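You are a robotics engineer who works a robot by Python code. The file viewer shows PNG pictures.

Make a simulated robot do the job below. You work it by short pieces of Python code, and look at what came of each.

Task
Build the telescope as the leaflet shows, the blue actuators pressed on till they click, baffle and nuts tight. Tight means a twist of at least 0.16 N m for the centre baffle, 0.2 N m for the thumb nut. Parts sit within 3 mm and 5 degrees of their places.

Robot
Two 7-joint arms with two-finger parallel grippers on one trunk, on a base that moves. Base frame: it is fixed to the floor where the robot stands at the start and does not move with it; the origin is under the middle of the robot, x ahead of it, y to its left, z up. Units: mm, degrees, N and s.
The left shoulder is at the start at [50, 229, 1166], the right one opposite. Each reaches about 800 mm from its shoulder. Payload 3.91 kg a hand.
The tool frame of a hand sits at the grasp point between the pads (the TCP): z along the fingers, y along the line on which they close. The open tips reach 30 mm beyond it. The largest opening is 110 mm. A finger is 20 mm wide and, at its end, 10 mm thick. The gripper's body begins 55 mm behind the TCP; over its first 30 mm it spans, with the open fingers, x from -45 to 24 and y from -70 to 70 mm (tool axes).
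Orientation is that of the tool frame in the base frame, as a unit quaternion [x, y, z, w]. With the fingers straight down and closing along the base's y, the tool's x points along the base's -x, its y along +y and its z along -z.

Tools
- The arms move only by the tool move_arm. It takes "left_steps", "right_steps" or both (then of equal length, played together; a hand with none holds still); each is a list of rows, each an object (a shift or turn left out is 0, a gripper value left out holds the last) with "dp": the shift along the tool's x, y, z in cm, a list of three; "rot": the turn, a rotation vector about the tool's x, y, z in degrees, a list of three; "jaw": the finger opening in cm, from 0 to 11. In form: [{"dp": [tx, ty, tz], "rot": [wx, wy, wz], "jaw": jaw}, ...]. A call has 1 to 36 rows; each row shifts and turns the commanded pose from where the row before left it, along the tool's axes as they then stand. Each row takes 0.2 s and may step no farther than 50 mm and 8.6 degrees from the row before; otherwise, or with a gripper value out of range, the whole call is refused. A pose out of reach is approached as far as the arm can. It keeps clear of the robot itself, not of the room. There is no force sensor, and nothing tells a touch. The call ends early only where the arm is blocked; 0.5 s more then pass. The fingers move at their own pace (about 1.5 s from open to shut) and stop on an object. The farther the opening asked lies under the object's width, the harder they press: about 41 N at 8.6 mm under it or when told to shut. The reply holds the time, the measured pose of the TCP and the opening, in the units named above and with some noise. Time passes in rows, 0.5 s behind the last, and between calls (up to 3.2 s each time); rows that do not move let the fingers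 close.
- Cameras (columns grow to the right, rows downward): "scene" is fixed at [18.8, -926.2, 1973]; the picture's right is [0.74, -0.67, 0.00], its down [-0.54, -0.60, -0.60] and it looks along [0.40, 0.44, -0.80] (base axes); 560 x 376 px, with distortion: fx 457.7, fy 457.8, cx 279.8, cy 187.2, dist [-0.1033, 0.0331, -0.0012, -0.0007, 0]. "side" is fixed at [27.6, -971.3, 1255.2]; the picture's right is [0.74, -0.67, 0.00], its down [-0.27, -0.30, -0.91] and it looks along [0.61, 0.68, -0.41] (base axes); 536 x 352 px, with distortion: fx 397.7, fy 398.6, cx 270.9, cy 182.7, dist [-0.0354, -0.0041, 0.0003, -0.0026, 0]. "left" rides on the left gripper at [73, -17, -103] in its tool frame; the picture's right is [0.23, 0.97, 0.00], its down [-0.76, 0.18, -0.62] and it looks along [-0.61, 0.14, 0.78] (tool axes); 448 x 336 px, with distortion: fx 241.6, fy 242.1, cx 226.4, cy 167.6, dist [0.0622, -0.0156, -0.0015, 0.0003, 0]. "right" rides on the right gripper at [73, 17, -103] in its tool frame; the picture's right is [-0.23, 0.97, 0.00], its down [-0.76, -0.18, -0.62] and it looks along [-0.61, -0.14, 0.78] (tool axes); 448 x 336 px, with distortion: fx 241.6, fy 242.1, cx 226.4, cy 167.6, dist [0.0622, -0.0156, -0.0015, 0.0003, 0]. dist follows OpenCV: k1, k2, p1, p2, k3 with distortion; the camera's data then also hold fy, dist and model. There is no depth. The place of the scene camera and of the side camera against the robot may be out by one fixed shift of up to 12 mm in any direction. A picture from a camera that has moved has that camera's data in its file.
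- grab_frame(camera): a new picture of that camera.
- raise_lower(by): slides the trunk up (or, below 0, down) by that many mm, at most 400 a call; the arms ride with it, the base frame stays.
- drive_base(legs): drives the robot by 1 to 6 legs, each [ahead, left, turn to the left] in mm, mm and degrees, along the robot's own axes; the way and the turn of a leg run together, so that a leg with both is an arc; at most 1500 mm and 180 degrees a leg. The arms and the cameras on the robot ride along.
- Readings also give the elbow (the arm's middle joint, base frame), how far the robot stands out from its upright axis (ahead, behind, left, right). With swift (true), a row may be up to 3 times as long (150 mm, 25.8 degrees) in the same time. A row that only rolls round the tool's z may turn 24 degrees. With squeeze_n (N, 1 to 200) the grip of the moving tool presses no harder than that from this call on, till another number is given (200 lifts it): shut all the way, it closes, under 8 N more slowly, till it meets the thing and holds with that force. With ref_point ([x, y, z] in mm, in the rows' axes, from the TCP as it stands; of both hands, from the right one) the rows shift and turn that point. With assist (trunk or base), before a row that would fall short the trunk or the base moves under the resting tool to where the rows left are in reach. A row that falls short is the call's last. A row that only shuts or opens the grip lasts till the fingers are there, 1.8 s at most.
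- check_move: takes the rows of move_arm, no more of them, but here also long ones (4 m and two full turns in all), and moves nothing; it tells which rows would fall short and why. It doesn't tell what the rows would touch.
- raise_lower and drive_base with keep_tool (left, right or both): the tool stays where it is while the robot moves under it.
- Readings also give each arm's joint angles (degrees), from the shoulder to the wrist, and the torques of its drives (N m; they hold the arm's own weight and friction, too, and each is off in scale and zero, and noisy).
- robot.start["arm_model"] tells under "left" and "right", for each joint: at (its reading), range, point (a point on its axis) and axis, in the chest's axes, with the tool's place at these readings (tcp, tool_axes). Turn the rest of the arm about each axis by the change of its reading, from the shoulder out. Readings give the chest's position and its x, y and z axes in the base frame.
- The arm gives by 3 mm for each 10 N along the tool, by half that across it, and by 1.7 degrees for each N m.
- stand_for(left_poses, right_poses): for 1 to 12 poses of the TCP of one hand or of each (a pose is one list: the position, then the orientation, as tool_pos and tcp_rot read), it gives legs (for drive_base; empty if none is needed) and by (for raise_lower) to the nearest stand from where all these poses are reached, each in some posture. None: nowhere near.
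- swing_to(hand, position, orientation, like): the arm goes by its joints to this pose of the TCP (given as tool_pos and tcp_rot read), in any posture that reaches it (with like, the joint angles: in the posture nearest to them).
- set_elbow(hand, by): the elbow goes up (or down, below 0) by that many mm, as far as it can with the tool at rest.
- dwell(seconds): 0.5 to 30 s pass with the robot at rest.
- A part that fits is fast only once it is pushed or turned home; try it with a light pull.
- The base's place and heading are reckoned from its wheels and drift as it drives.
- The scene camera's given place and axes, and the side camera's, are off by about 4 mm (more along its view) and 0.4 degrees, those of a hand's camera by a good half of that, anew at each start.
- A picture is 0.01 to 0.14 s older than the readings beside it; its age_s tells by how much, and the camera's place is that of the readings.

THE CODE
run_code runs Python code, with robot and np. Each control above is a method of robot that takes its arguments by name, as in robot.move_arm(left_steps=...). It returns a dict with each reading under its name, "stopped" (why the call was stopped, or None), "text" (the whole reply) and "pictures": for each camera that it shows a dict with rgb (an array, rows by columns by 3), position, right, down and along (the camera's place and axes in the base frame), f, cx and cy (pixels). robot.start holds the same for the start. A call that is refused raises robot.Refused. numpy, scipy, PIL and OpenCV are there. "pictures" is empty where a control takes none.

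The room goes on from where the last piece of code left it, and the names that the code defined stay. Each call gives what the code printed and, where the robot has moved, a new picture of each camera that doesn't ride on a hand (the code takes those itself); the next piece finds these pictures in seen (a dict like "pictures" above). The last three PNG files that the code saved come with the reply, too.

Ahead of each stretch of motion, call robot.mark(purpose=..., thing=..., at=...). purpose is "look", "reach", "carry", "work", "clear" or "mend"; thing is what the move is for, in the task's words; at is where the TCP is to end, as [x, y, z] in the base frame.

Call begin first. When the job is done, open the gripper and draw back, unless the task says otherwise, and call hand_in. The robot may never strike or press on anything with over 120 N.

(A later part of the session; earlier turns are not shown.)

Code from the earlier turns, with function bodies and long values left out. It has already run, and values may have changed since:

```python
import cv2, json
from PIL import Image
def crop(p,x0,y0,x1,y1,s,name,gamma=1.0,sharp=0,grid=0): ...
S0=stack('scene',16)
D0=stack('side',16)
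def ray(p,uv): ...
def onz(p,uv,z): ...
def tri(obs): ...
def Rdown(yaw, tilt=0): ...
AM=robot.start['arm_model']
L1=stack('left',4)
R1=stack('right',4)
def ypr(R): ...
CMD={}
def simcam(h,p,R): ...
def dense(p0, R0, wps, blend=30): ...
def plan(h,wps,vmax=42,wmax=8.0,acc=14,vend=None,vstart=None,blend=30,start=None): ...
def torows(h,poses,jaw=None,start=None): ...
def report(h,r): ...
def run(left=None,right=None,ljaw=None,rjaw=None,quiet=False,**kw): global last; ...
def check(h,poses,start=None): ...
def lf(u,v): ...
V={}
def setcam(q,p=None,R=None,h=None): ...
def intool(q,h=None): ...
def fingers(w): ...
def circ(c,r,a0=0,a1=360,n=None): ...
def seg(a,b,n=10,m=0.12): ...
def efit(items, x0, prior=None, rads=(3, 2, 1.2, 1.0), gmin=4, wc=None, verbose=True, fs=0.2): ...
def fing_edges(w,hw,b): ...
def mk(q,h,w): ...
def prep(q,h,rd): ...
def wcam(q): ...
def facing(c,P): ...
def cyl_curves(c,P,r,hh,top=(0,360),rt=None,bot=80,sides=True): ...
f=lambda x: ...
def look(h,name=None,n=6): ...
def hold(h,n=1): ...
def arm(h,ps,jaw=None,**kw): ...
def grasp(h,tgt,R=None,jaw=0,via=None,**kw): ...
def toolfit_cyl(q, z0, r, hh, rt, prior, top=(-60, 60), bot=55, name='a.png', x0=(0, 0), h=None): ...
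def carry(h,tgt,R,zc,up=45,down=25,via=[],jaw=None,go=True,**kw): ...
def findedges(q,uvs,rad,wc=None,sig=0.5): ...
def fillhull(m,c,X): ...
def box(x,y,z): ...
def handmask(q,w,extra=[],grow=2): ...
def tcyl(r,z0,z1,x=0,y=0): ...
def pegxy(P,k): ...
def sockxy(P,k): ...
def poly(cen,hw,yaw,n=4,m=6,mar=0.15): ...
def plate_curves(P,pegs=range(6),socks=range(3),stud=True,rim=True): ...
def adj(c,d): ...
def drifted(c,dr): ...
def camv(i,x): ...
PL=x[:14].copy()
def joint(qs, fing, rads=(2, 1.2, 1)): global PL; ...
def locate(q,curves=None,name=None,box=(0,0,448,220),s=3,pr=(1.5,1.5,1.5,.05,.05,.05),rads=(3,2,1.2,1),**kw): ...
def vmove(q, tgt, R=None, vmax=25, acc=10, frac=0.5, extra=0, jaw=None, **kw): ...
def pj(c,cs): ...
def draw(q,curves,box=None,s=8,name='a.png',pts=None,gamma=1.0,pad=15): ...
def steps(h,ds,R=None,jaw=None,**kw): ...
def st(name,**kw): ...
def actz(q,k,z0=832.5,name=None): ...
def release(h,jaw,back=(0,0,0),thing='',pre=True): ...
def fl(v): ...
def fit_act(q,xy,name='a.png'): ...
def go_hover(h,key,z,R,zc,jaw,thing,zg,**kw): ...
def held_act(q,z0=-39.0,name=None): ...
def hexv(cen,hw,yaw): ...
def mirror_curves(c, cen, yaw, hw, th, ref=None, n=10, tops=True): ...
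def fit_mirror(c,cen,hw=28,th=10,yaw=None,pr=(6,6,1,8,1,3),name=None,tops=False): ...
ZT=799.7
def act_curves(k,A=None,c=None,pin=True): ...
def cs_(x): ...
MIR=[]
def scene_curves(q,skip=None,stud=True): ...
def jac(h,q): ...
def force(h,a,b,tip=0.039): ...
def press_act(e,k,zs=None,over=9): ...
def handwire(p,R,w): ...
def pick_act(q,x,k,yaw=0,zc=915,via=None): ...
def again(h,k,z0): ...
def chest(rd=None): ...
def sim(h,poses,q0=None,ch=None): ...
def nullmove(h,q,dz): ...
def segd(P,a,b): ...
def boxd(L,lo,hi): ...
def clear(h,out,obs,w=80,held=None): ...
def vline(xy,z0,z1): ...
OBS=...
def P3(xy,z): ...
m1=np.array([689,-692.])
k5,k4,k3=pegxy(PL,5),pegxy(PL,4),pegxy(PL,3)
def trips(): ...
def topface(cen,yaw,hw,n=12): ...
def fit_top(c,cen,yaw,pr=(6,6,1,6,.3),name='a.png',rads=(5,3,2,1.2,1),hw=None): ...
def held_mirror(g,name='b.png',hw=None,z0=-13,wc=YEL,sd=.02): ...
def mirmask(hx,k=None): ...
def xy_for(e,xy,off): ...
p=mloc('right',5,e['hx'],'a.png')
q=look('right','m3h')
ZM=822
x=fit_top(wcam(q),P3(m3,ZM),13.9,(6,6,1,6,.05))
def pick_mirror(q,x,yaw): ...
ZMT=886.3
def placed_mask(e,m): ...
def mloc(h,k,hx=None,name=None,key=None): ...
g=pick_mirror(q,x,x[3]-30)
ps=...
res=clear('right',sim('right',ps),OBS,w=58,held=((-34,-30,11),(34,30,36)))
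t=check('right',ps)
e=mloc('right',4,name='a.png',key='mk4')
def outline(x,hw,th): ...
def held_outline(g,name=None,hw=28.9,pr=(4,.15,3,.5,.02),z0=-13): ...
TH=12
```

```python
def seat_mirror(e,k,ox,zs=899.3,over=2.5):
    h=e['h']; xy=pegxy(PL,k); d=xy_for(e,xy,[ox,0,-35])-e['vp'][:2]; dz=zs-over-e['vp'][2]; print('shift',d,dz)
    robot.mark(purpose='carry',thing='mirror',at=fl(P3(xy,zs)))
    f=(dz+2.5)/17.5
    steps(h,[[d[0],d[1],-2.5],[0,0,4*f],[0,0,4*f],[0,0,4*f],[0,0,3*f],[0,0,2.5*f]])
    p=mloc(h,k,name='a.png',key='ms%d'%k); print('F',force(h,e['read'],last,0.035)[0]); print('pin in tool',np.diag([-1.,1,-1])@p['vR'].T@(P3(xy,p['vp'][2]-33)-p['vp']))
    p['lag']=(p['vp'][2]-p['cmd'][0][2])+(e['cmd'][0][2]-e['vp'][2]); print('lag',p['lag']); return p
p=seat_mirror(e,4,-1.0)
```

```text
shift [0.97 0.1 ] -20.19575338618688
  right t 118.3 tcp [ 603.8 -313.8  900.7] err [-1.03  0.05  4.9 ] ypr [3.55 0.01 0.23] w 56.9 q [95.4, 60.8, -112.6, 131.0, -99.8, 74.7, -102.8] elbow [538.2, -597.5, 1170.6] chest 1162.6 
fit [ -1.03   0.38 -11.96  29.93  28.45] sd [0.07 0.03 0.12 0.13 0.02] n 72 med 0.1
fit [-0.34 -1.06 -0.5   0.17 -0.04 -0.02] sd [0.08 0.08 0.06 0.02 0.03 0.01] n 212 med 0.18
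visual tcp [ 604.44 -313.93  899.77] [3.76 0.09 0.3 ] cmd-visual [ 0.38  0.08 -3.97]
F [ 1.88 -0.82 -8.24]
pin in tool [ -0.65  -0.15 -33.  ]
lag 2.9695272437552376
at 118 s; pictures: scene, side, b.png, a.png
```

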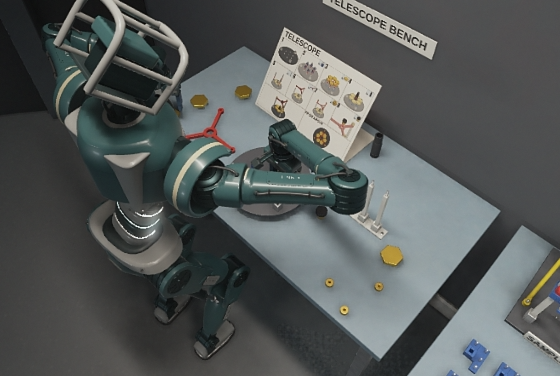

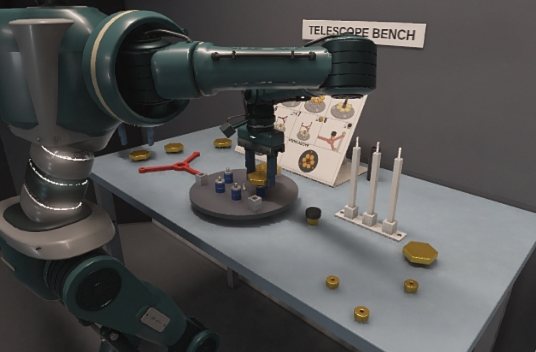

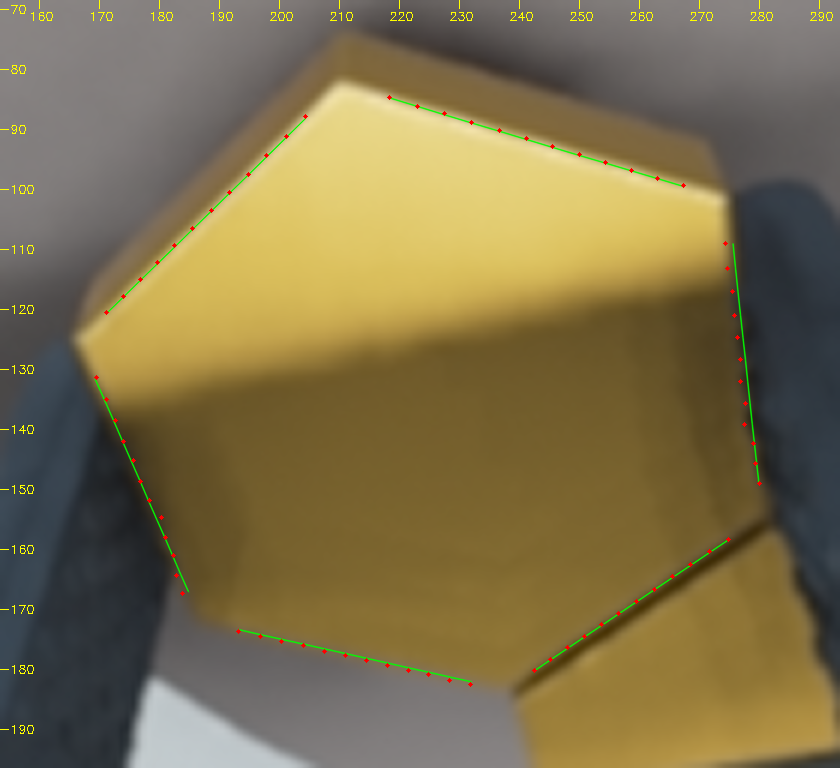

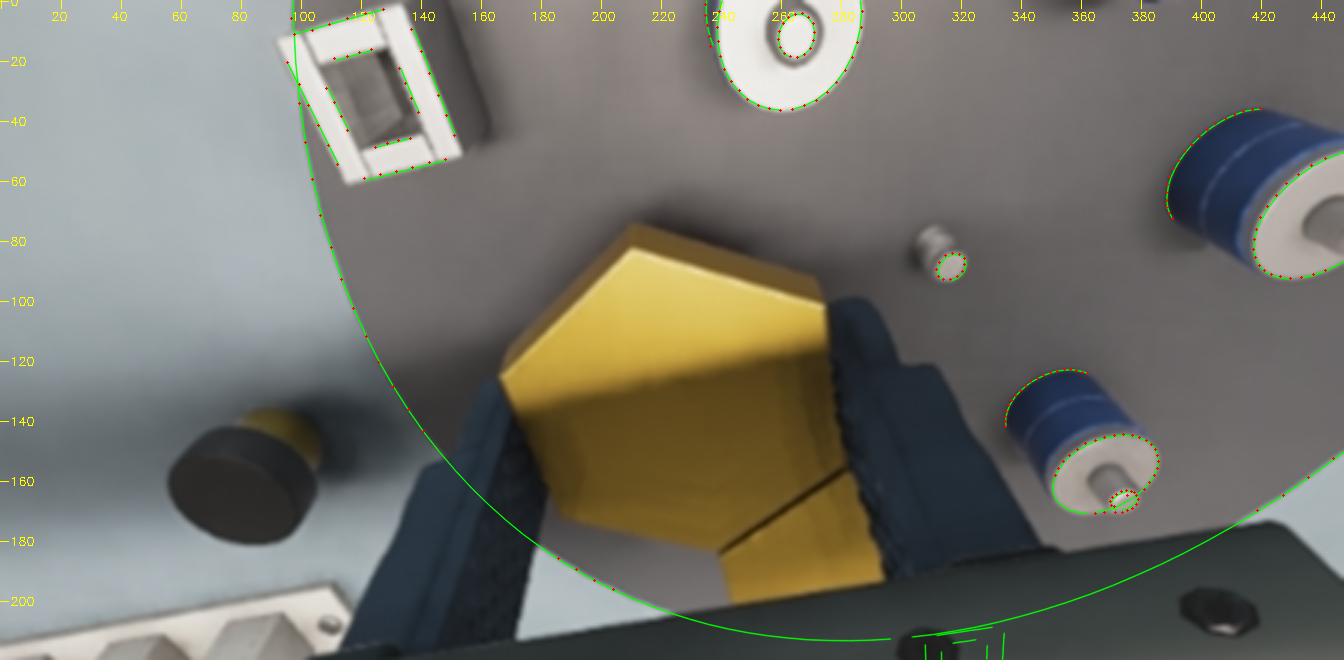

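```python
MIR.append(4)
release('right',68,(0,0,2.8),'mirror')
robot.mark(purpose='reach',thing='mirror',at=fl(P3(m1,835)))
ps=plan('right',[(P3(k4,940),Rdown(3.6),20),([615,-610,935],Rdown(-45),80),(P3(m1,915),Rdown(-58.5),20),(P3(m1,882),Rdown(-58.5))])
res=clear('right',sim('right',ps),OBS,w=76); t=check('right',ps); print(t)
assert t=='every row is in reach' and res['struts'][0]>18
arm('right',ps,{5:76}); q=look('right','m1h')
q['mask']=handmask(q,76,grow=1); x=fit_top(wcam(q),P3(m1,ZM),-28.5,(6,6,1,6,.05),'c.png')
assert np.hypot(*(x[:2]-m1))<6
g=pick_mirror(q,x,x[3]-30); held_outline(g,pr=(4,1,3,.5,2),hw=29)
robot.mark(purpose='carry',thing='mirror',at=fl(P3(k3,899.5)))
ps=plan('right',[(P3(CMD['right'][0],905),Rdown(-58.5),40),([615,-640,930],Rdown(-58),70),([595,-400,945],Rdown(-57),70),(P3(k3,945),Rdown(-56.36),14),(P3(k3,916),Rdown(-56.36))])
res=clear('right',sim('right',ps),OBS,w=58,held=((-34,-30,11),(34,30,36))); t=check('right',ps); print(t)
assert t=='every row is in reach' and res['struts'][0]>18
arm('right',ps); e=mloc('right',3,name='a.png',key='mk3'); held_outline(e,pr=(4,1,3,.5,2),hw=29)
```

```text
{'struts': (31, 'body', 11), 'leaflet': (226, 'fing', 0), 'baffle': (305, 'fing', 6)} joint margins [65. 44. 29. 10. 66. 29. 50.] end q [ 101.   90. -118.   80.  -87.   73. -122.] elbow [ 402. -670. 1160.]
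every row is in reach
  right t 122.6 tcp [ 688.1 -692.   884.9] err [-0.9  0.   2.9] ypr [-58.57   0.16  -0.04] w 75.9 q [93.7, 90.4, -110.4, 80.7, -87.5, 73.3, -121.6] elbow [400.1, -668.6, 1158.7] chest 1163.8 
fit [ 690.35 -692.21  822.55  -28.59   28.46] sd [0.06 0.13 0.3  0.17 0.05] n 72 med 0.11
  right t 124.8 tcp [ 689.3 -693.   835.5] err [-1.16 -0.44  1.81] ypr [-58.56  -0.42   0.29] w 57.3 q [87.2, 86.3, -113.9, 75.9, -82.7, 64.1, -123.8] elbow [420.9, -667.3, 1154.2] chest 1163.8 
fit [ -0.63  -0.04 -12.75  29.82  28.45] sd [0.07 0.03 0.11 0.14 0.02] n 72 med 0.13
fit [  0.73  -0.4  -15.09  30.1   13.17] sd [0.09 0.03 0.09 0.12 0.23] n 84 med 0.11
{'struts': (36, 'cam', 1), 'leaflet': (229, 'fing', 9), 'baffle': (305, 'fing', 8)} joint margins [73. 42. 34.  2. 62. 30. 49.] end q [  91.   57. -106.  141. -102.   80.  -29.] elbow [ 553. -582. 1163.]
every row is in reach
  right t 128.5 tcp [ 548.8 -287.7  919.1] err [-0.84 -0.61  3.1 ] ypr [-56.62  -0.26  -0.01] w 57.3 q [91.2, 57.6, -105.6, 141.3, -100.9, 80.3, -29.1] elbow [553.4, -581.5, 1161.6] chest 1164.0 
fit [ -0.66   0.01 -12.77  30.33  28.45] sd [0.07 0.03 0.13 0.14 0.02] n 60 med 0.11
fit [ 0.12  0.39  0.21 -0.02  0.03  0.05] sd [0.09 0.09 0.07 0.03 0.03 0.02] n 163 med 0.11
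visual tcp [ 549.82 -287.11  918.69] [-56.47  -0.14  -0.09] cmd-visual [-0.18  0.02 -2.69]
fit [  0.55  -0.36 -14.86  30.05  13.26] sd [0.11 0.03 0.11 0.13 0.28] n 71 med 0.14
at 128 s; pictures: scene, side, c.png, b.png, a.png
```

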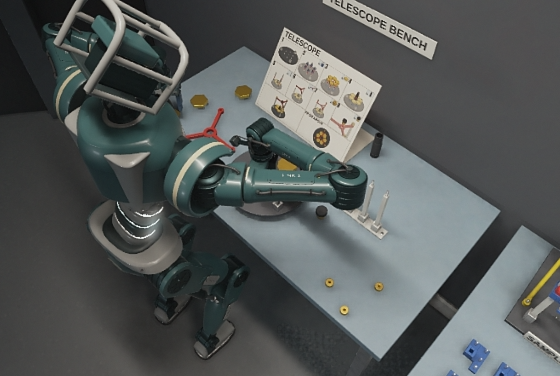

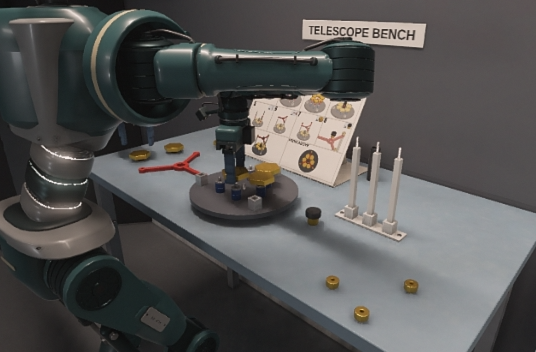

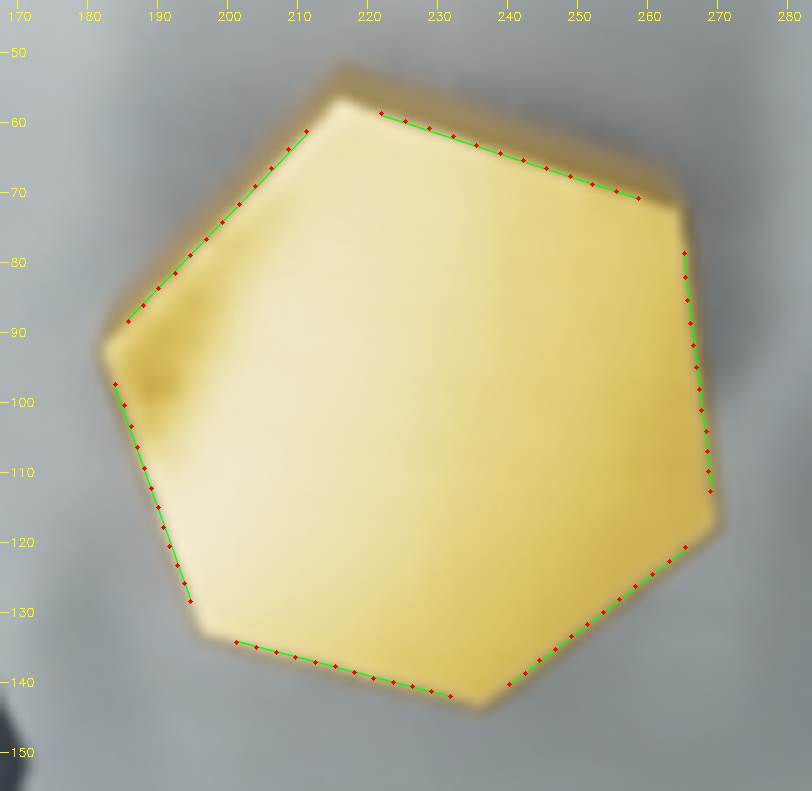

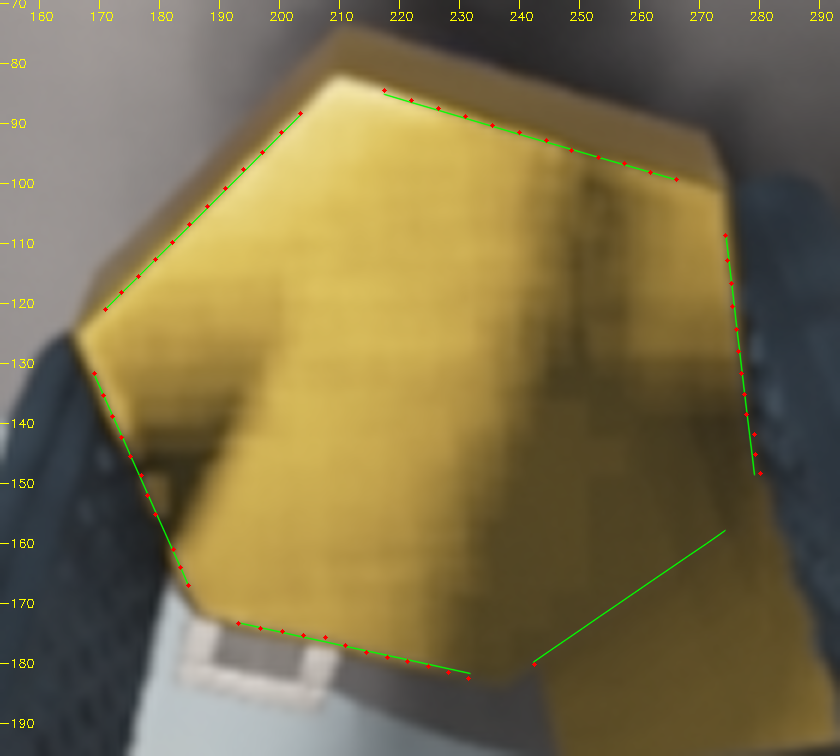

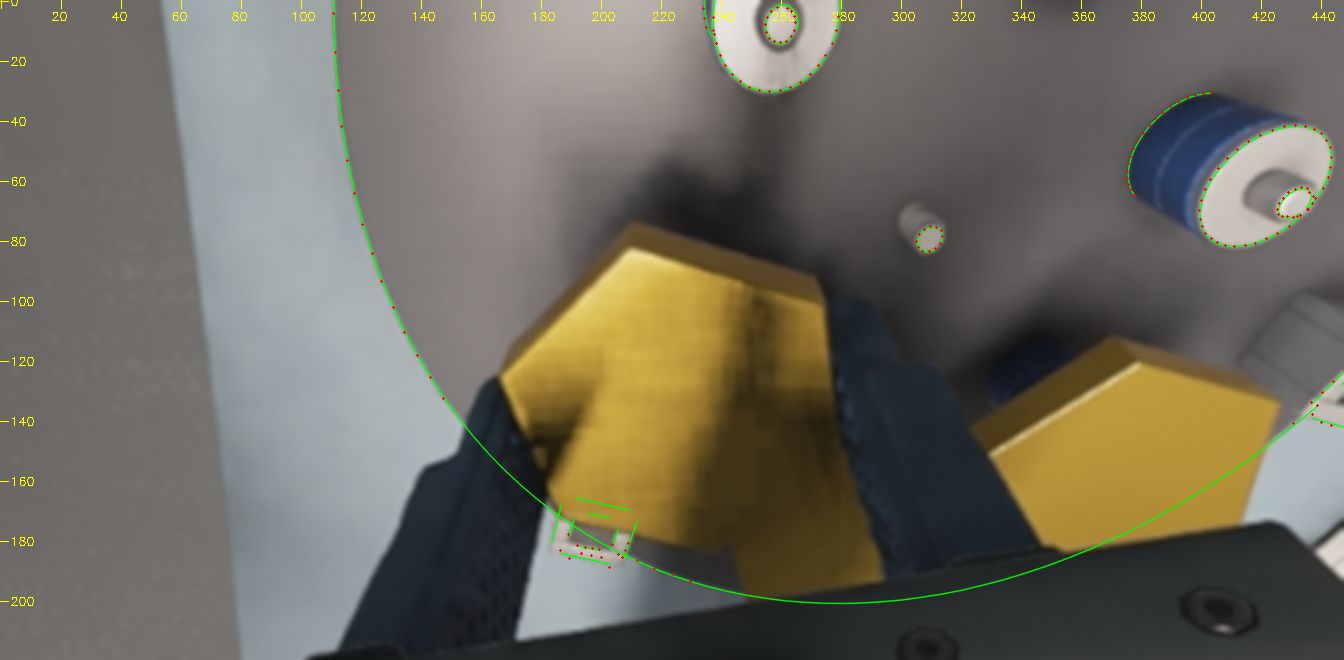

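```python
p=seat_mirror(e,3,-0.75,899.6)
```

```text
shift [ 0.33 -0.64] -21.589856858473468
  right t 129.9 tcp [ 550.  -288.6  899.5] err [ 0.03 -0.87  5.09] ypr [-56.56  -0.16   0.05] w 57.3 q [88.2, 57.2, -107.4, 140.1, -105.2, 78.6, -29.0] elbow [552.6, -583.8, 1153.4] chest 1164.2 
fit [ -0.98   0.34 -11.8   30.02  28.45] sd [0.07 0.04 0.12 0.14 0.02] n 71 med 0.18
fit [ 0.11  0.57 -0.33  0.05  0.    0.08] sd [0.08 0.08 0.06 0.03 0.03 0.02] n 137 med 0.1
visual tcp [ 550.46 -287.58  899.14] [-56.41  -0.16   0.02] cmd-visual [-0.49 -0.15 -4.73]
F [ 0.06  0.57 -9.3 ]
pin in tool [ -0.77  -0.42 -33.  ]
lag 2.036051159298495
at 130 s; pictures: scene, side, b.png, a.png
```

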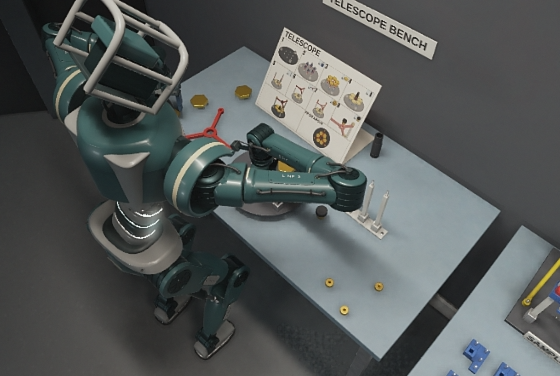

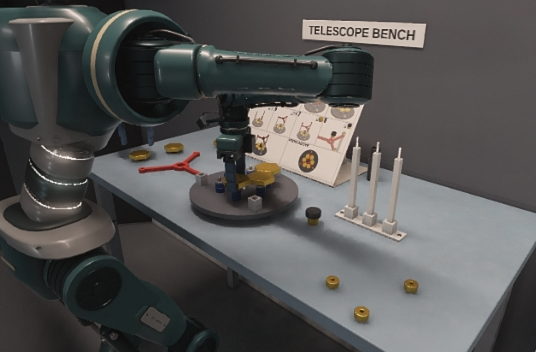

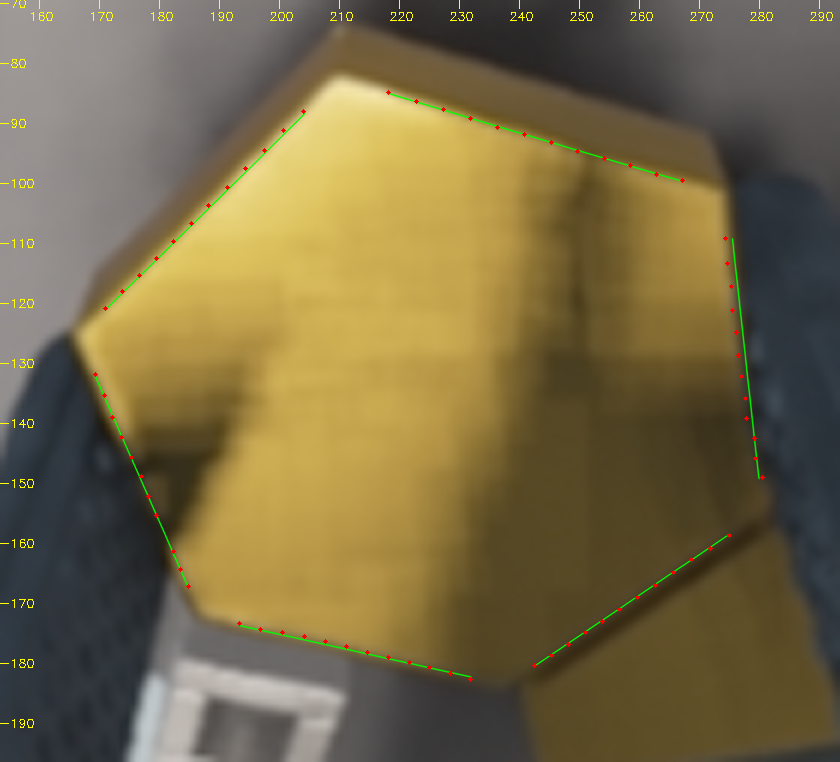

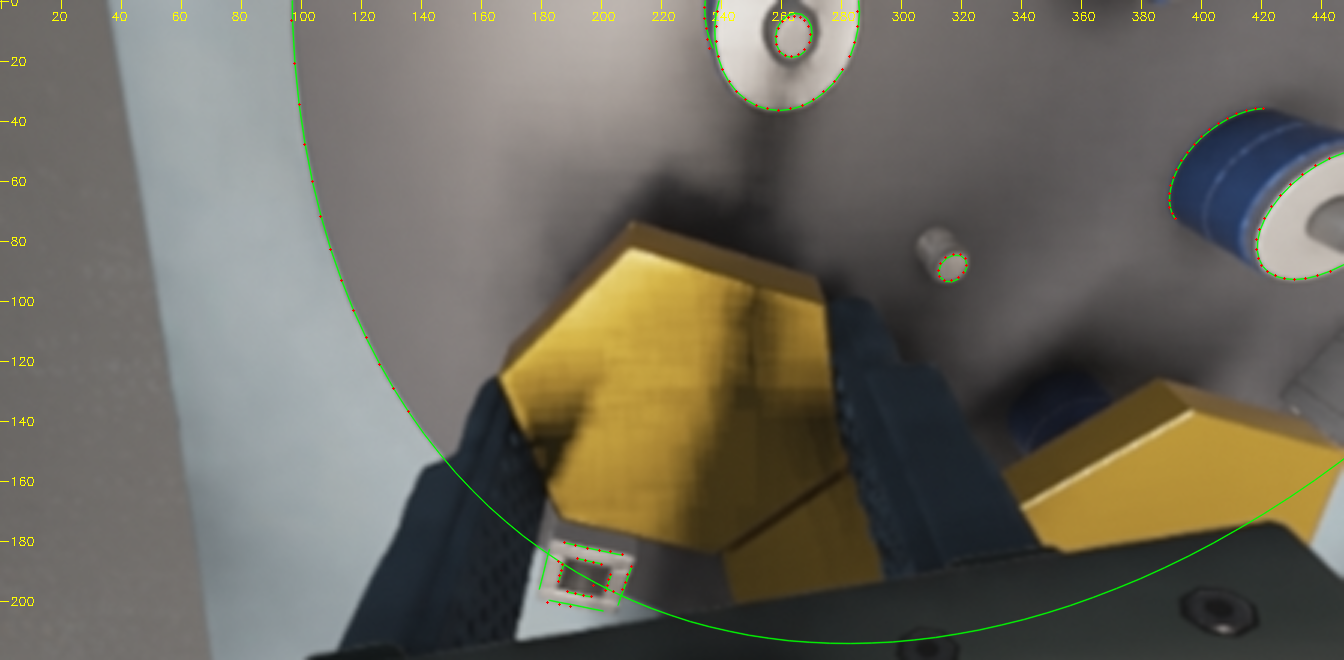

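```python
MIR.append(3)
c=wcam(V['m3h'])
print('base sheet edge',onz(c,[(946/3,5/3),(1000/3,190/3),(1080/3,450/3)],ZT+1))
print('leaflet corner R1',onz(wcam(R1),[(299,147.5)],ZT+1),'L1',onz(wcam(L1),[(66,77),(283,149)],ZT+1))
print('top right',tri([(S0,(381.6,85.5)),(D0,(371.5,83.5))]),'top left',tri([(S0,(284,26.6)),(D0,(264.6,67.5))]))
for y in (-353,):
    t,d=ray(c,[(950/3,0),(1100/3,215/3),(1335/3,545/3)]); print('front sheet edge',t+d*((y-t[1])/d[:,1])[:,None])
def baf_curves(c,x): return cyl_curves(c,[x[0],x[1],ZT],x[2],x[3])
x=[958,-395,14.5,92]
ims=[]
for c,bx in [(wcam(V['m3h']),(280,140,340,200)),(wcam(R1),(255,170,295,210)),(wcam(L1),(0,115,60,175)),(S0,(355,120,400,165)),(D0,(350,135,400,185))]:
    ims.append(cv2.resize(draw(c,baf_curves(c,x),bx,10,None,gamma=0.6),(500,500)))
ims.append(ims[-1]*0)
Image.fromarray(np.vstack([np.hstack(ims[:3]),np.hstack(ims[3:])])).save('a.png')
```

```text
base sheet edge [[ 836.53 -356.4   800.7 ]
 [ 878.36 -355.23  800.7 ]
 [ 966.15 -352.85  800.7 ]]
leaflet corner R1 [ 829.12 -357.04  800.7 ] L1 [[ 828.73 -357.92  800.7 ]
 [ 811.33   65.28  800.7 ]]
top right [ 977.85 -351.47 1060.17] top left [ 957.94   67.87 1062.56]
front sheet edge [[ 838.69 -353.    789.46]
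 [ 867.33 -353.    852.98]
 [ 895.76 -353.    910.72]]
at 130 s; pictures: a.png
```

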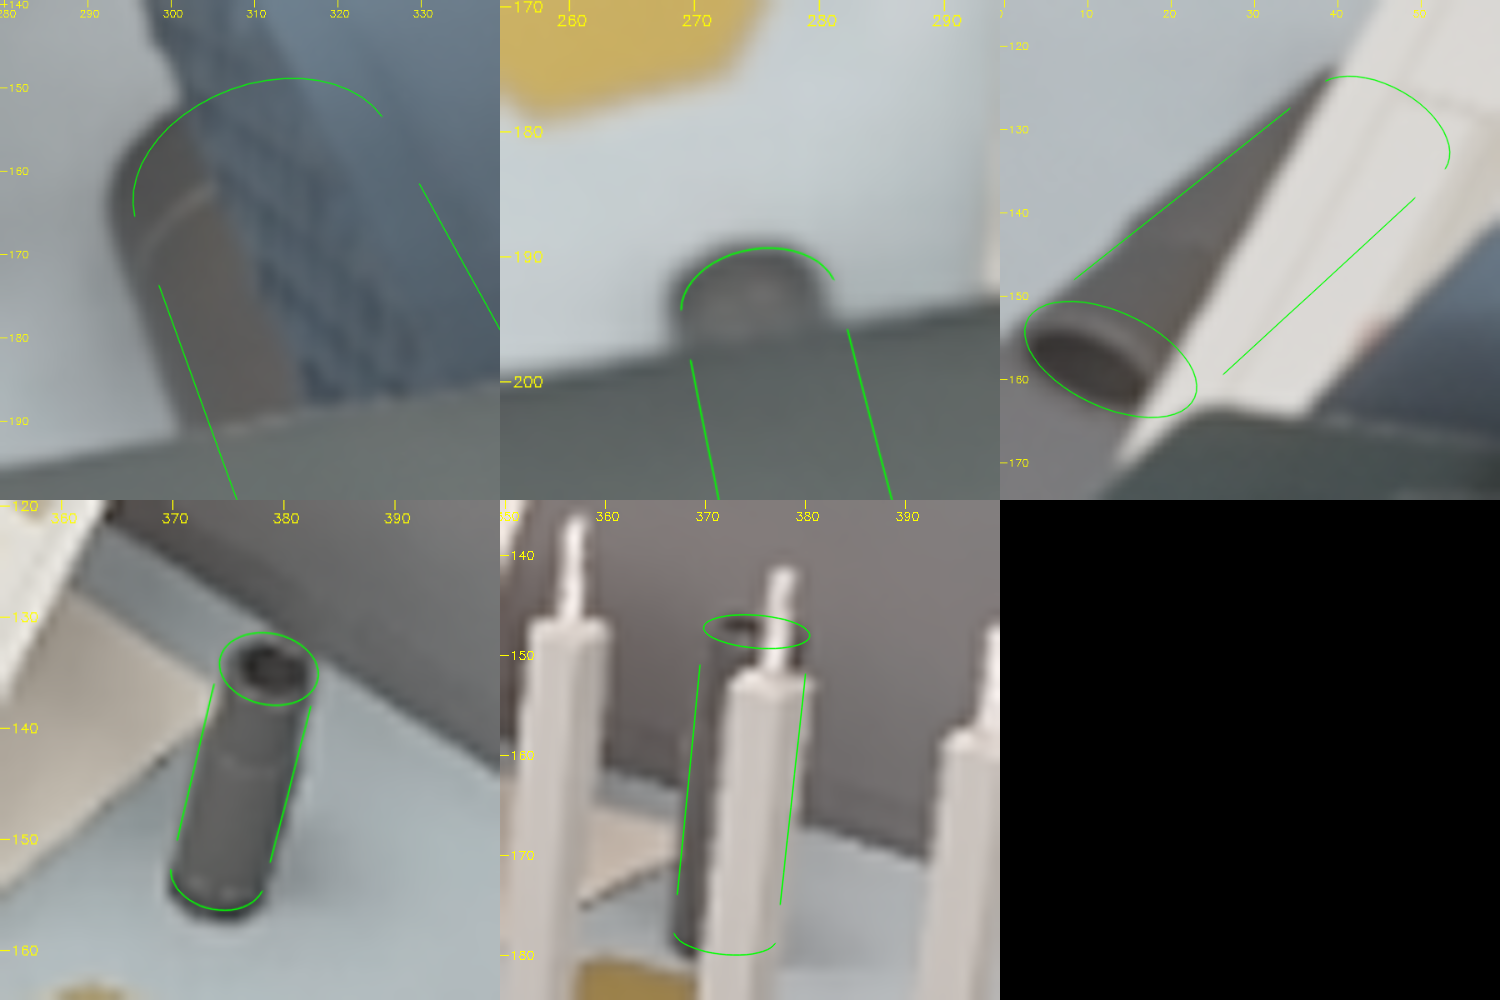

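```python
LF=np.array([[811,66,800],[829,-357,800],[978,-351.5,1061],[959,69,1062]],float)
LFp=np.array([lf(u,v) for u in list(np.linspace(0,.85,18))+list(np.linspace(.87,1,10)) for v in np.linspace(0,1,50)])
OBS['leaflet']=(LFp,2); BAF=np.array([958,-397.5]); OBS['baffle']=(vline(BAF,800,878),15)
def clear(h,out,obs,w=80,held=None,verbose=True):
    res={}
    for i,(q,pts,p,R) in enumerate(out):
        for nm,(P,r) in obs.items():
            L=(P-p)@R; mid=pts[3]+(pts[5]-pts[3])*0.35; s=1 if h=='right' else -1
            ax=np.cross(pts[5]-pts[4],R[:,2]); ax/=np.linalg.norm(ax); D=P-pts[5]; al=D@ax; rad=np.sqrt(np.maximum(0,(D*D).sum(1)-al*al))
            d={'upper':segd(P,pts[1],pts[3])-60,'elbow':np.linalg.norm(P-pts[3],axis=1)-78,'fore1':segd(P,pts[3],mid)-55,'fore':segd(P,mid,pts[5])-42,
               'wrist':np.hypot(np.maximum(0,np.abs(al)-46),np.maximum(0,rad-40)),
               'flange':segd(L,np.array([0,0,-95.]),np.array([0,0,-160.]))-36,
               'body':np.minimum.reduce([boxd(L,(-25,-53,-97),(25,53,-53)),boxd(L,(-14,-w/2-17,-62),(14,w/2+17,-38)),boxd(L,(-46,-18,-110),(0,18,-70))]),
               'cam':np.minimum(np.linalg.norm(L-[84,s*20,-115],axis=1)-27,segd(L,np.array([0,0,-120.]),np.array([80,s*19,-115.]))-14),
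               'fing':boxd(np.c_[L[:,0],np.abs(L[:,1]),L[:,2]],(-11,w/2,-45),(11,w/2+16,30))}
            if held is not None: d['held']=boxd(L,*held)
            k=min(d,key=lambda k:d[k].min()); v=d[k].min()-r
            if nm not in res or v<res[nm][0]: res[nm]=(round(float(v)),k,i)
    rg=np.array(AM[h]['range']); Q=np.array([o[0] for o in out]); mar=np.minimum(Q-rg[:,0],rg[:,1]-Q).min(0)
    if verbose: print(res,'joint margins',np.round(mar),'end q',np.round(Q[-1]),'elbow',np.round(out[-1][1][3]))
    return res
ob={k:OBS[k] for k in ('leaflet','struts')}
qa=np.array([89.1,46.9,-107.8,63.7,-82.4,73.3,-138.0]); pa=(np.array([858,-432,884.]),Rdown(-16))
G=P3(BAF,872)
for tilt in (15,20,25,35):
    for hd in (20,35,50,65):
        for side in (1,-1):
            R=Rdown(hd,tilt) if side==1 else Rdown(hd-180,-tilt); p_=G-R[:,2]*15
            wr=p_-R[:,2]*190; dist=np.linalg.norm(wr-[330,-369,1165])
            if dist>604: continue
            w=[(pa[0],Rdown(-16-90)),(pa[0],Rdown(-200)),(pa[0],Rdown(-290))][:1 if side==-1 else 3]+[(p_,R)]
            o=sim('right',plan('right',w,start=pa),qa)[-1:]
            print(tilt,hd,side,round(dist),clear('right',o,ob,w=50,verbose=False),np.round(o[0][0]))
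```

```text
15 20 1 588 {'leaflet': (-2, 'body', 0), 'struts': (73, 'fore1', 0)} [  89.   32. -116.   39.  -67.   58.  173.]
15 20 -1 588 {'leaflet': (-2, 'body', 0), 'struts': (66, 'fore1', 0)} [  86.   33. -107.   39.  -75.   61.   -6.]
15 35 1 595 {'leaflet': (-1, 'body', 0), 'struts': (67, 'fore1', 0)} [  87.   31. -113.   33.  -64.   61.  153.]
15 35 -1 595 {'leaflet': (-1, 'body', 0), 'struts': (62, 'fore1', 0)} [  85.   32. -104.   33.  -71.   63.  -26.]
20 20 1 573 {'leaflet': (-2, 'body', 0), 'struts': (71, 'fore1', 0)} [  90.   37. -117.   48.  -70.   51.  177.]
20 20 -1 573 {'leaflet': (-2, 'body', 0), 'struts': (62, 'fore1', 0)} [  87.   38. -108.   48.  -78.   54.   -2.]
20 35 1 583 {'leaflet': (3, 'body', 0), 'struts': (63, 'fore1', 0)} [  88.   36. -112.   42.  -64.   55.  155.]
20 35 -1 583 {'leaflet': (3, 'body', 0), 'struts': (56, 'fore1', 0)} [  85.   37. -104.   42.  -72.   57.  -24.]
20 50 1 597 {'leaflet': (9, 'body', 0), 'struts': (56, 'fore1', 0)} [  85.   33. -108.   32.  -59.   62.  132.]
20 50 -1 597 {'leaflet': (9, 'body', 0), 'struts': (51, 'fore1', 0)} [  83.   33. -100.   32.  -67.   63.  -47.]
25 20 1 560 {'leaflet': (-2, 'body', 0), 'struts': (67, 'fore', 0)} [  91.   40. -118.   54.  -73.   44.  181.]
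25 20 -1 560 {'leaflet': (-2, 'body', 0), 'struts': (60, 'fore', 0)} [  87.   42. -108.   55.  -81.   47.    2.]
25 35 1 573 {'leaflet': (5, 'body', 0), 'struts': (60, 'fore1', 0)} [  88.   40. -111.   48.  -65.   49.  155.]
25 35 -1 573 {'leaflet': (5, 'body', 0), 'struts': (52, 'fore1', 0)} [  84.   41. -103.   48.  -72.   51.  -23.]
25 50 1 590 {'leaflet': (12, 'body', 0), 'struts': (50, 'fore1', 0)} [  84.   37. -106.   37.  -58.   57.  131.]
25 50 -1 590 {'leaflet': (12, 'body', 0), 'struts': (45, 'fore1', 0)} [ 82.  37. -98.  37. -65.  59. -48.]
35 20 1 537 {'leaflet': (1, 'body', 0), 'struts': (46, 'fore', 0)} [  92.   46. -120.   64.  -81.   30.  189.]
35 20 -1 537 {'leaflet': (1, 'body', 0), 'struts': (39, 'fore', 0)} [  86.   48. -109.   64.  -88.   35.    9.]
35 35 1 555 {'leaflet': (9, 'body', 0), 'struts': (39, 'fore', 0)} [  86.   47. -109.   57.  -64.   37.  154.]
35 35 -1 555 {'leaflet': (9, 'body', 0), 'struts': (34, 'fore', 0)} [  82.   47. -101.   57.  -71.   40.  -24.]
35 50 1 579 {'leaflet': (22, 'body', 0), 'struts': (37, 'fore', 0)} [  81.   43. -101.   45.  -53.   49.  126.]
35 50 -1 579 {'leaflet': (22, 'body', 0), 'struts': (33, 'fore', 0)} [ 78.  44. -94.  45. -60.  51. -52.]
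at 130 s; pictures: none, as the robot has not moved
```

```python
RB=Rdown(-128,-30); GB=P3(BAF,874)-RB[:,2]*15; HB=GB-RB[:,2]*62
release('right',68,(0,0,2.0),'mirror')
ps=plan('right',[(P3(k3,950),Rdown(-56.4),20),([740,-370,985],Rdown(-95,-12),80),(HB-RB[:,2]*25+[-15,-5,-5],RB,30),(HB,RB)])
res=clear('right',sim('right',ps),OBS,w=60); t=check('right',ps); print(t,len(ps),HB,GB)
clear('right',sim('right',ps+plan('right',[(GB,RB)],start=ps[-1])),ob,w=48)
assert t=='every row is in reach' and res['struts'][0]>18 and res['leaflet'][0]>15 and res['baffle'][0]>8
robot.mark(purpose='reach',thing='centre baffle',at=fl(GB))
arm('right',ps,{5:50}); qb=look('right','bafh'); crop(qb,0,0,448,230,3,'a.png',gamma=0.8);
```

```text
{'struts': (57, 'body', 8), 'leaflet': (27, 'fing', 14), 'baffle': (38, 'fing', 14)} joint margins [ 73.  72.  41.   2.  61.  32. 126.] end q [ 85.  49. -92.  52. -67.  60. -46.] elbow [ 581. -548. 1143.]
every row is in reach 15 [ 934.3  -427.84  940.68] [ 953.38 -403.41  886.99]
{'leaflet': (19, 'body', 18), 'struts': (37, 'fore1', 18)} joint margins [ 73.  63.  41.   2.  61.  32. 120.] end q [ 79.  40. -91.  40. -65.  57. -52.] elbow [ 602. -508. 1115.]
  right t 134.0 tcp [ 933.3 -427.5  942. ] err [-1.    0.34  1.32] ypr [-127.87  -30.19    0.05] w 50.2 q [85.0, 49.7, -92.9, 52.8, -67.1, 60.1, -46.2] elbow [578.2, -549.2, 1142.7] chest 1163.6
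at 134 s; pictures: scene, side, a.png
```

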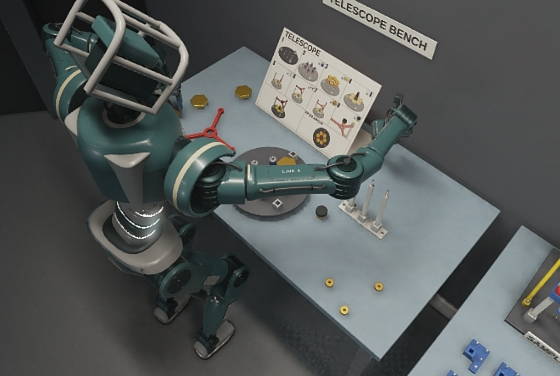

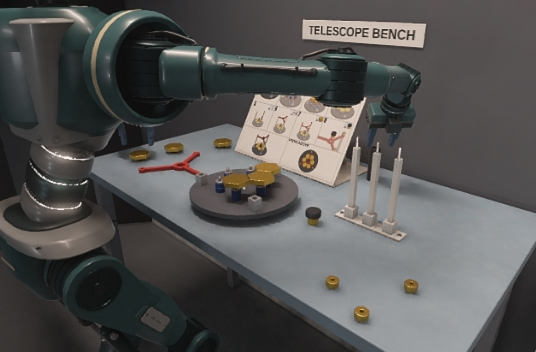

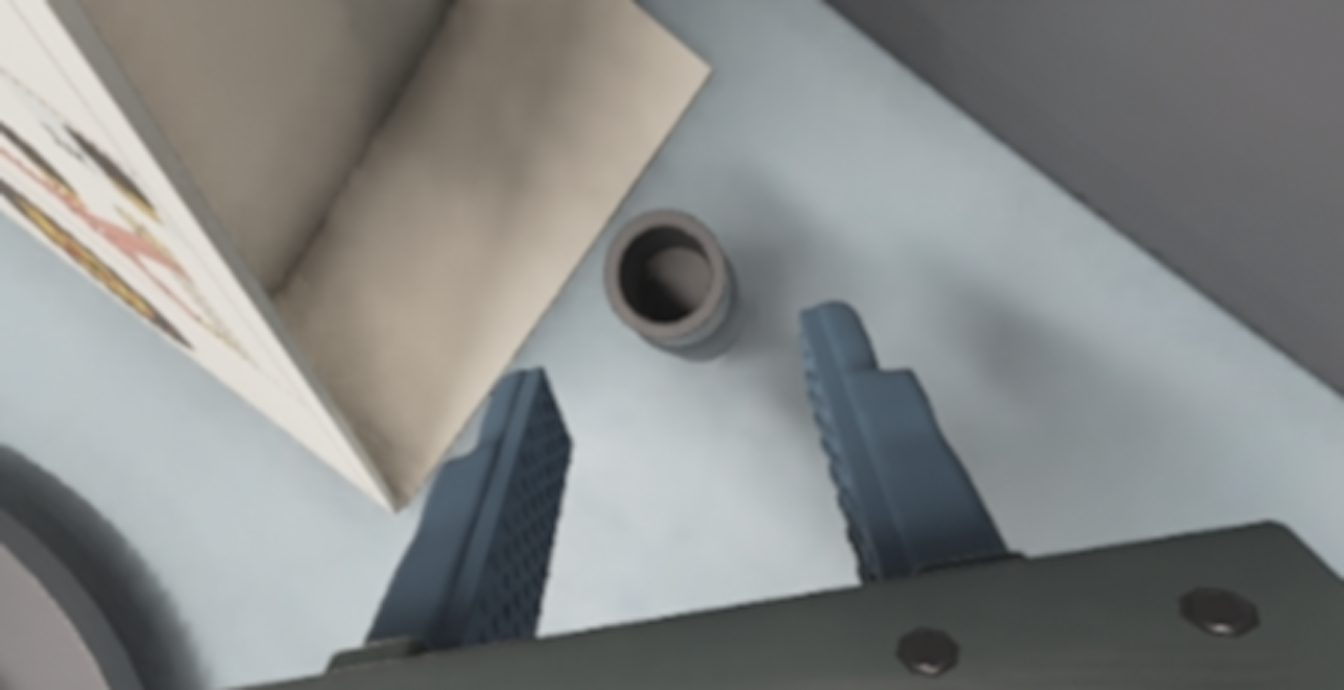

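```python
q=look('left','m4h2'); q['mask']=handmask(q,80,grow=1); x=fit_top(wcam(q),[537.8,211,ZM],10.1,(6,6,1,6,.05),'c.png')
g=pick_mirror(q,x,x[3]+30); held_outline(g,pr=(4,1,3,.5,2),hw=29)
k2,k1,k0=pegxy(PL,2),pegxy(PL,1),pegxy(PL,0)
robot.mark(purpose='carry',thing='mirror',at=fl(P3(k2,899.5)))
ps=plan('left',[(P3(CMD['left'][0],915),Rdown(42),50),([560,0,940],Rdown(53),80),(P3(k2,945),Rdown(63.64),14),(P3(k2,916),Rdown(63.64))])
res=clear('left',sim('left',ps),OBS,w=58,held=((-34,-30,11),(34,30,36))); t=check('left',ps); print(t)
assert t=='every row is in reach'
arm('left',ps); e=mloc('left',2,name='a.png',key='mk2'); held_outline(e,pr=(4,1,3,.5,2),hw=29)
```

```text
fit [537.52 210.83 822.41  10.13  28.46] sd [0.09 0.11 0.31 0.17 0.05] n 72 med 0.14
  left t 136.2 tcp [536.8 210.  834.7] err [-1.26 -0.97  0.22] ypr [40.39  0.04  0.11] w 57.1 q [86.5, 69.6, -114.4, 119.7, 74.2, -67.0, 84.0] elbow [322.4, 385.9, 1148.3] chest 1163.6 
fit [ -0.8   -0.31 -10.13  30.01  28.45] sd [0.08 0.05 0.15 0.16 0.02] n 72 med 0.2
fit [  2.61   0.29 -14.51  30.07  15.36] sd [0.13 0.04 0.13 0.15 0.26] n 84 med 0.13
{'struts': (240, 'cam', 15), 'leaflet': (232, 'held', 6), 'baffle': (386, 'fing', 15)} joint margins [74. 14. 33. 16. 73. 33. 11.] end q [  90.   -9. -100.   98.   89.  -80.  161.] elbow [ 562.   69. 1160.]
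every row is in reach
  left t 139.8 tcp [ 544.9 -226.1  917.7] err [-0.9   0.61  1.7 ] ypr [63.76  0.06  0.1 ] w 57.1 q [90.4, -9.2, -100.8, 97.6, 88.9, -79.4, 160.7] elbow [562.3, 67.9, 1163.7] chest 1165.1 
fit [  0.19  -0.04 -12.24  29.93  28.45] sd [0.08 0.04 0.14 0.15 0.02] n 66 med 0.15
fit [ 0.55 -0.44 -0.15  0.03 -0.01 -0.  ] sd [0.15 0.15 0.09 0.04 0.03 0.03] n 163 med 0.15
visual tcp [ 546.94 -226.39  916.63] [63.68 -0.01  0.05] cmd-visual [-1.14 -0.31 -0.63]
fit [  1.4    0.42 -14.42  29.98  12.63] sd [0.12 0.04 0.14 0.14 0.26] n 81 med 0.12
at 140 s; pictures: scene, side, c.png, b.png, a.png
```

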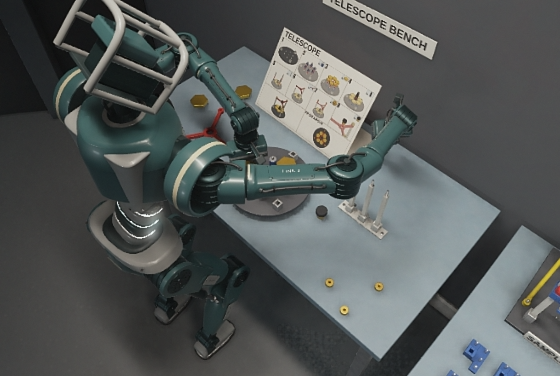

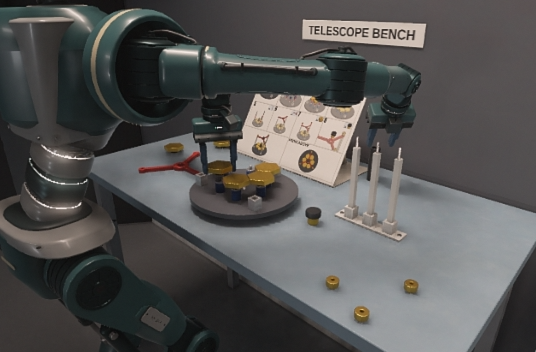

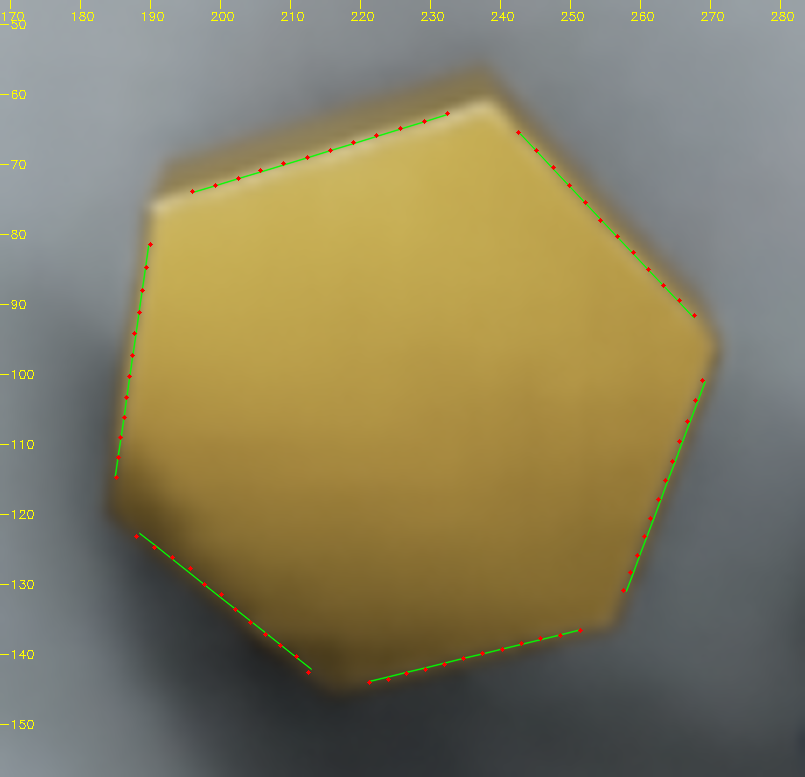

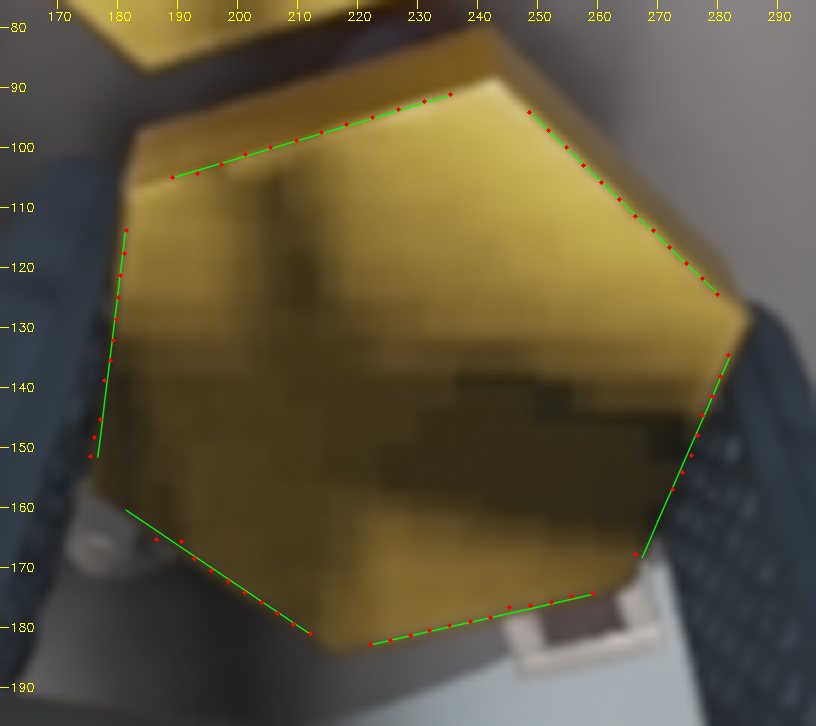

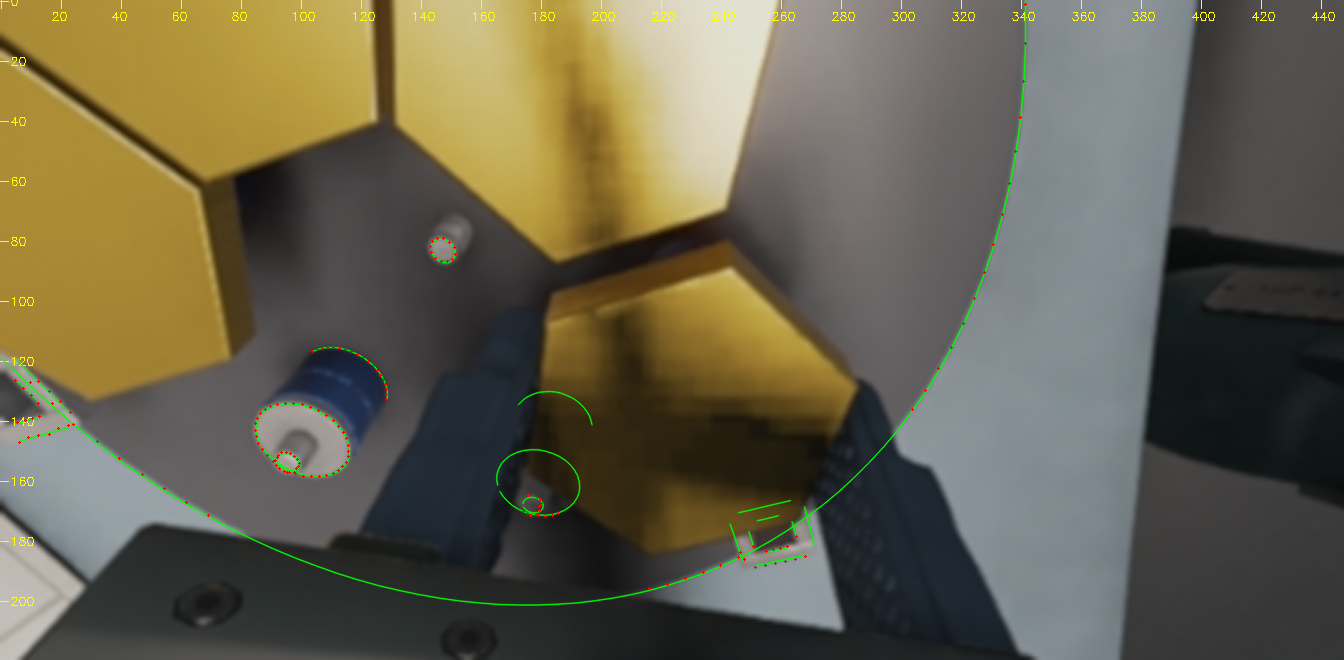

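```python
p=seat_mirror(e,2,0.25,899.2)
```

```text
shift [-1.22 -0.55] -19.927675604899605
  left t 141.2 tcp [ 543.9 -229.1  899.6] err [-0.68 -1.85  3.53] ypr [63.76  0.1  -0.06] w 57.1 q [88.5, -9.7, -102.6, 96.8, 87.0, -78.0, 160.9] elbow [560.8, 65.3, 1152.8] chest 1165.1 
fit [  0.1   -0.13 -12.01  29.9   28.45] sd [0.07 0.04 0.14 0.14 0.02] n 70 med 0.16
fit [ 0.23  1.01 -0.68 -0.    0.01  0.01] sd [0.15 0.14 0.09 0.04 0.03 0.03] n 163 med 0.17
visual tcp [ 545.21 -227.32  898.75] [63.55  0.05 -0.03] cmd-visual [-0.62  0.07 -2.68]
F [-0.33 -1.95 -8.61]
pin in tool [  0.79  -0.24 -33.  ]
lag 2.0475884253054346
at 141 s; pictures: scene, side, b.png, a.png
```

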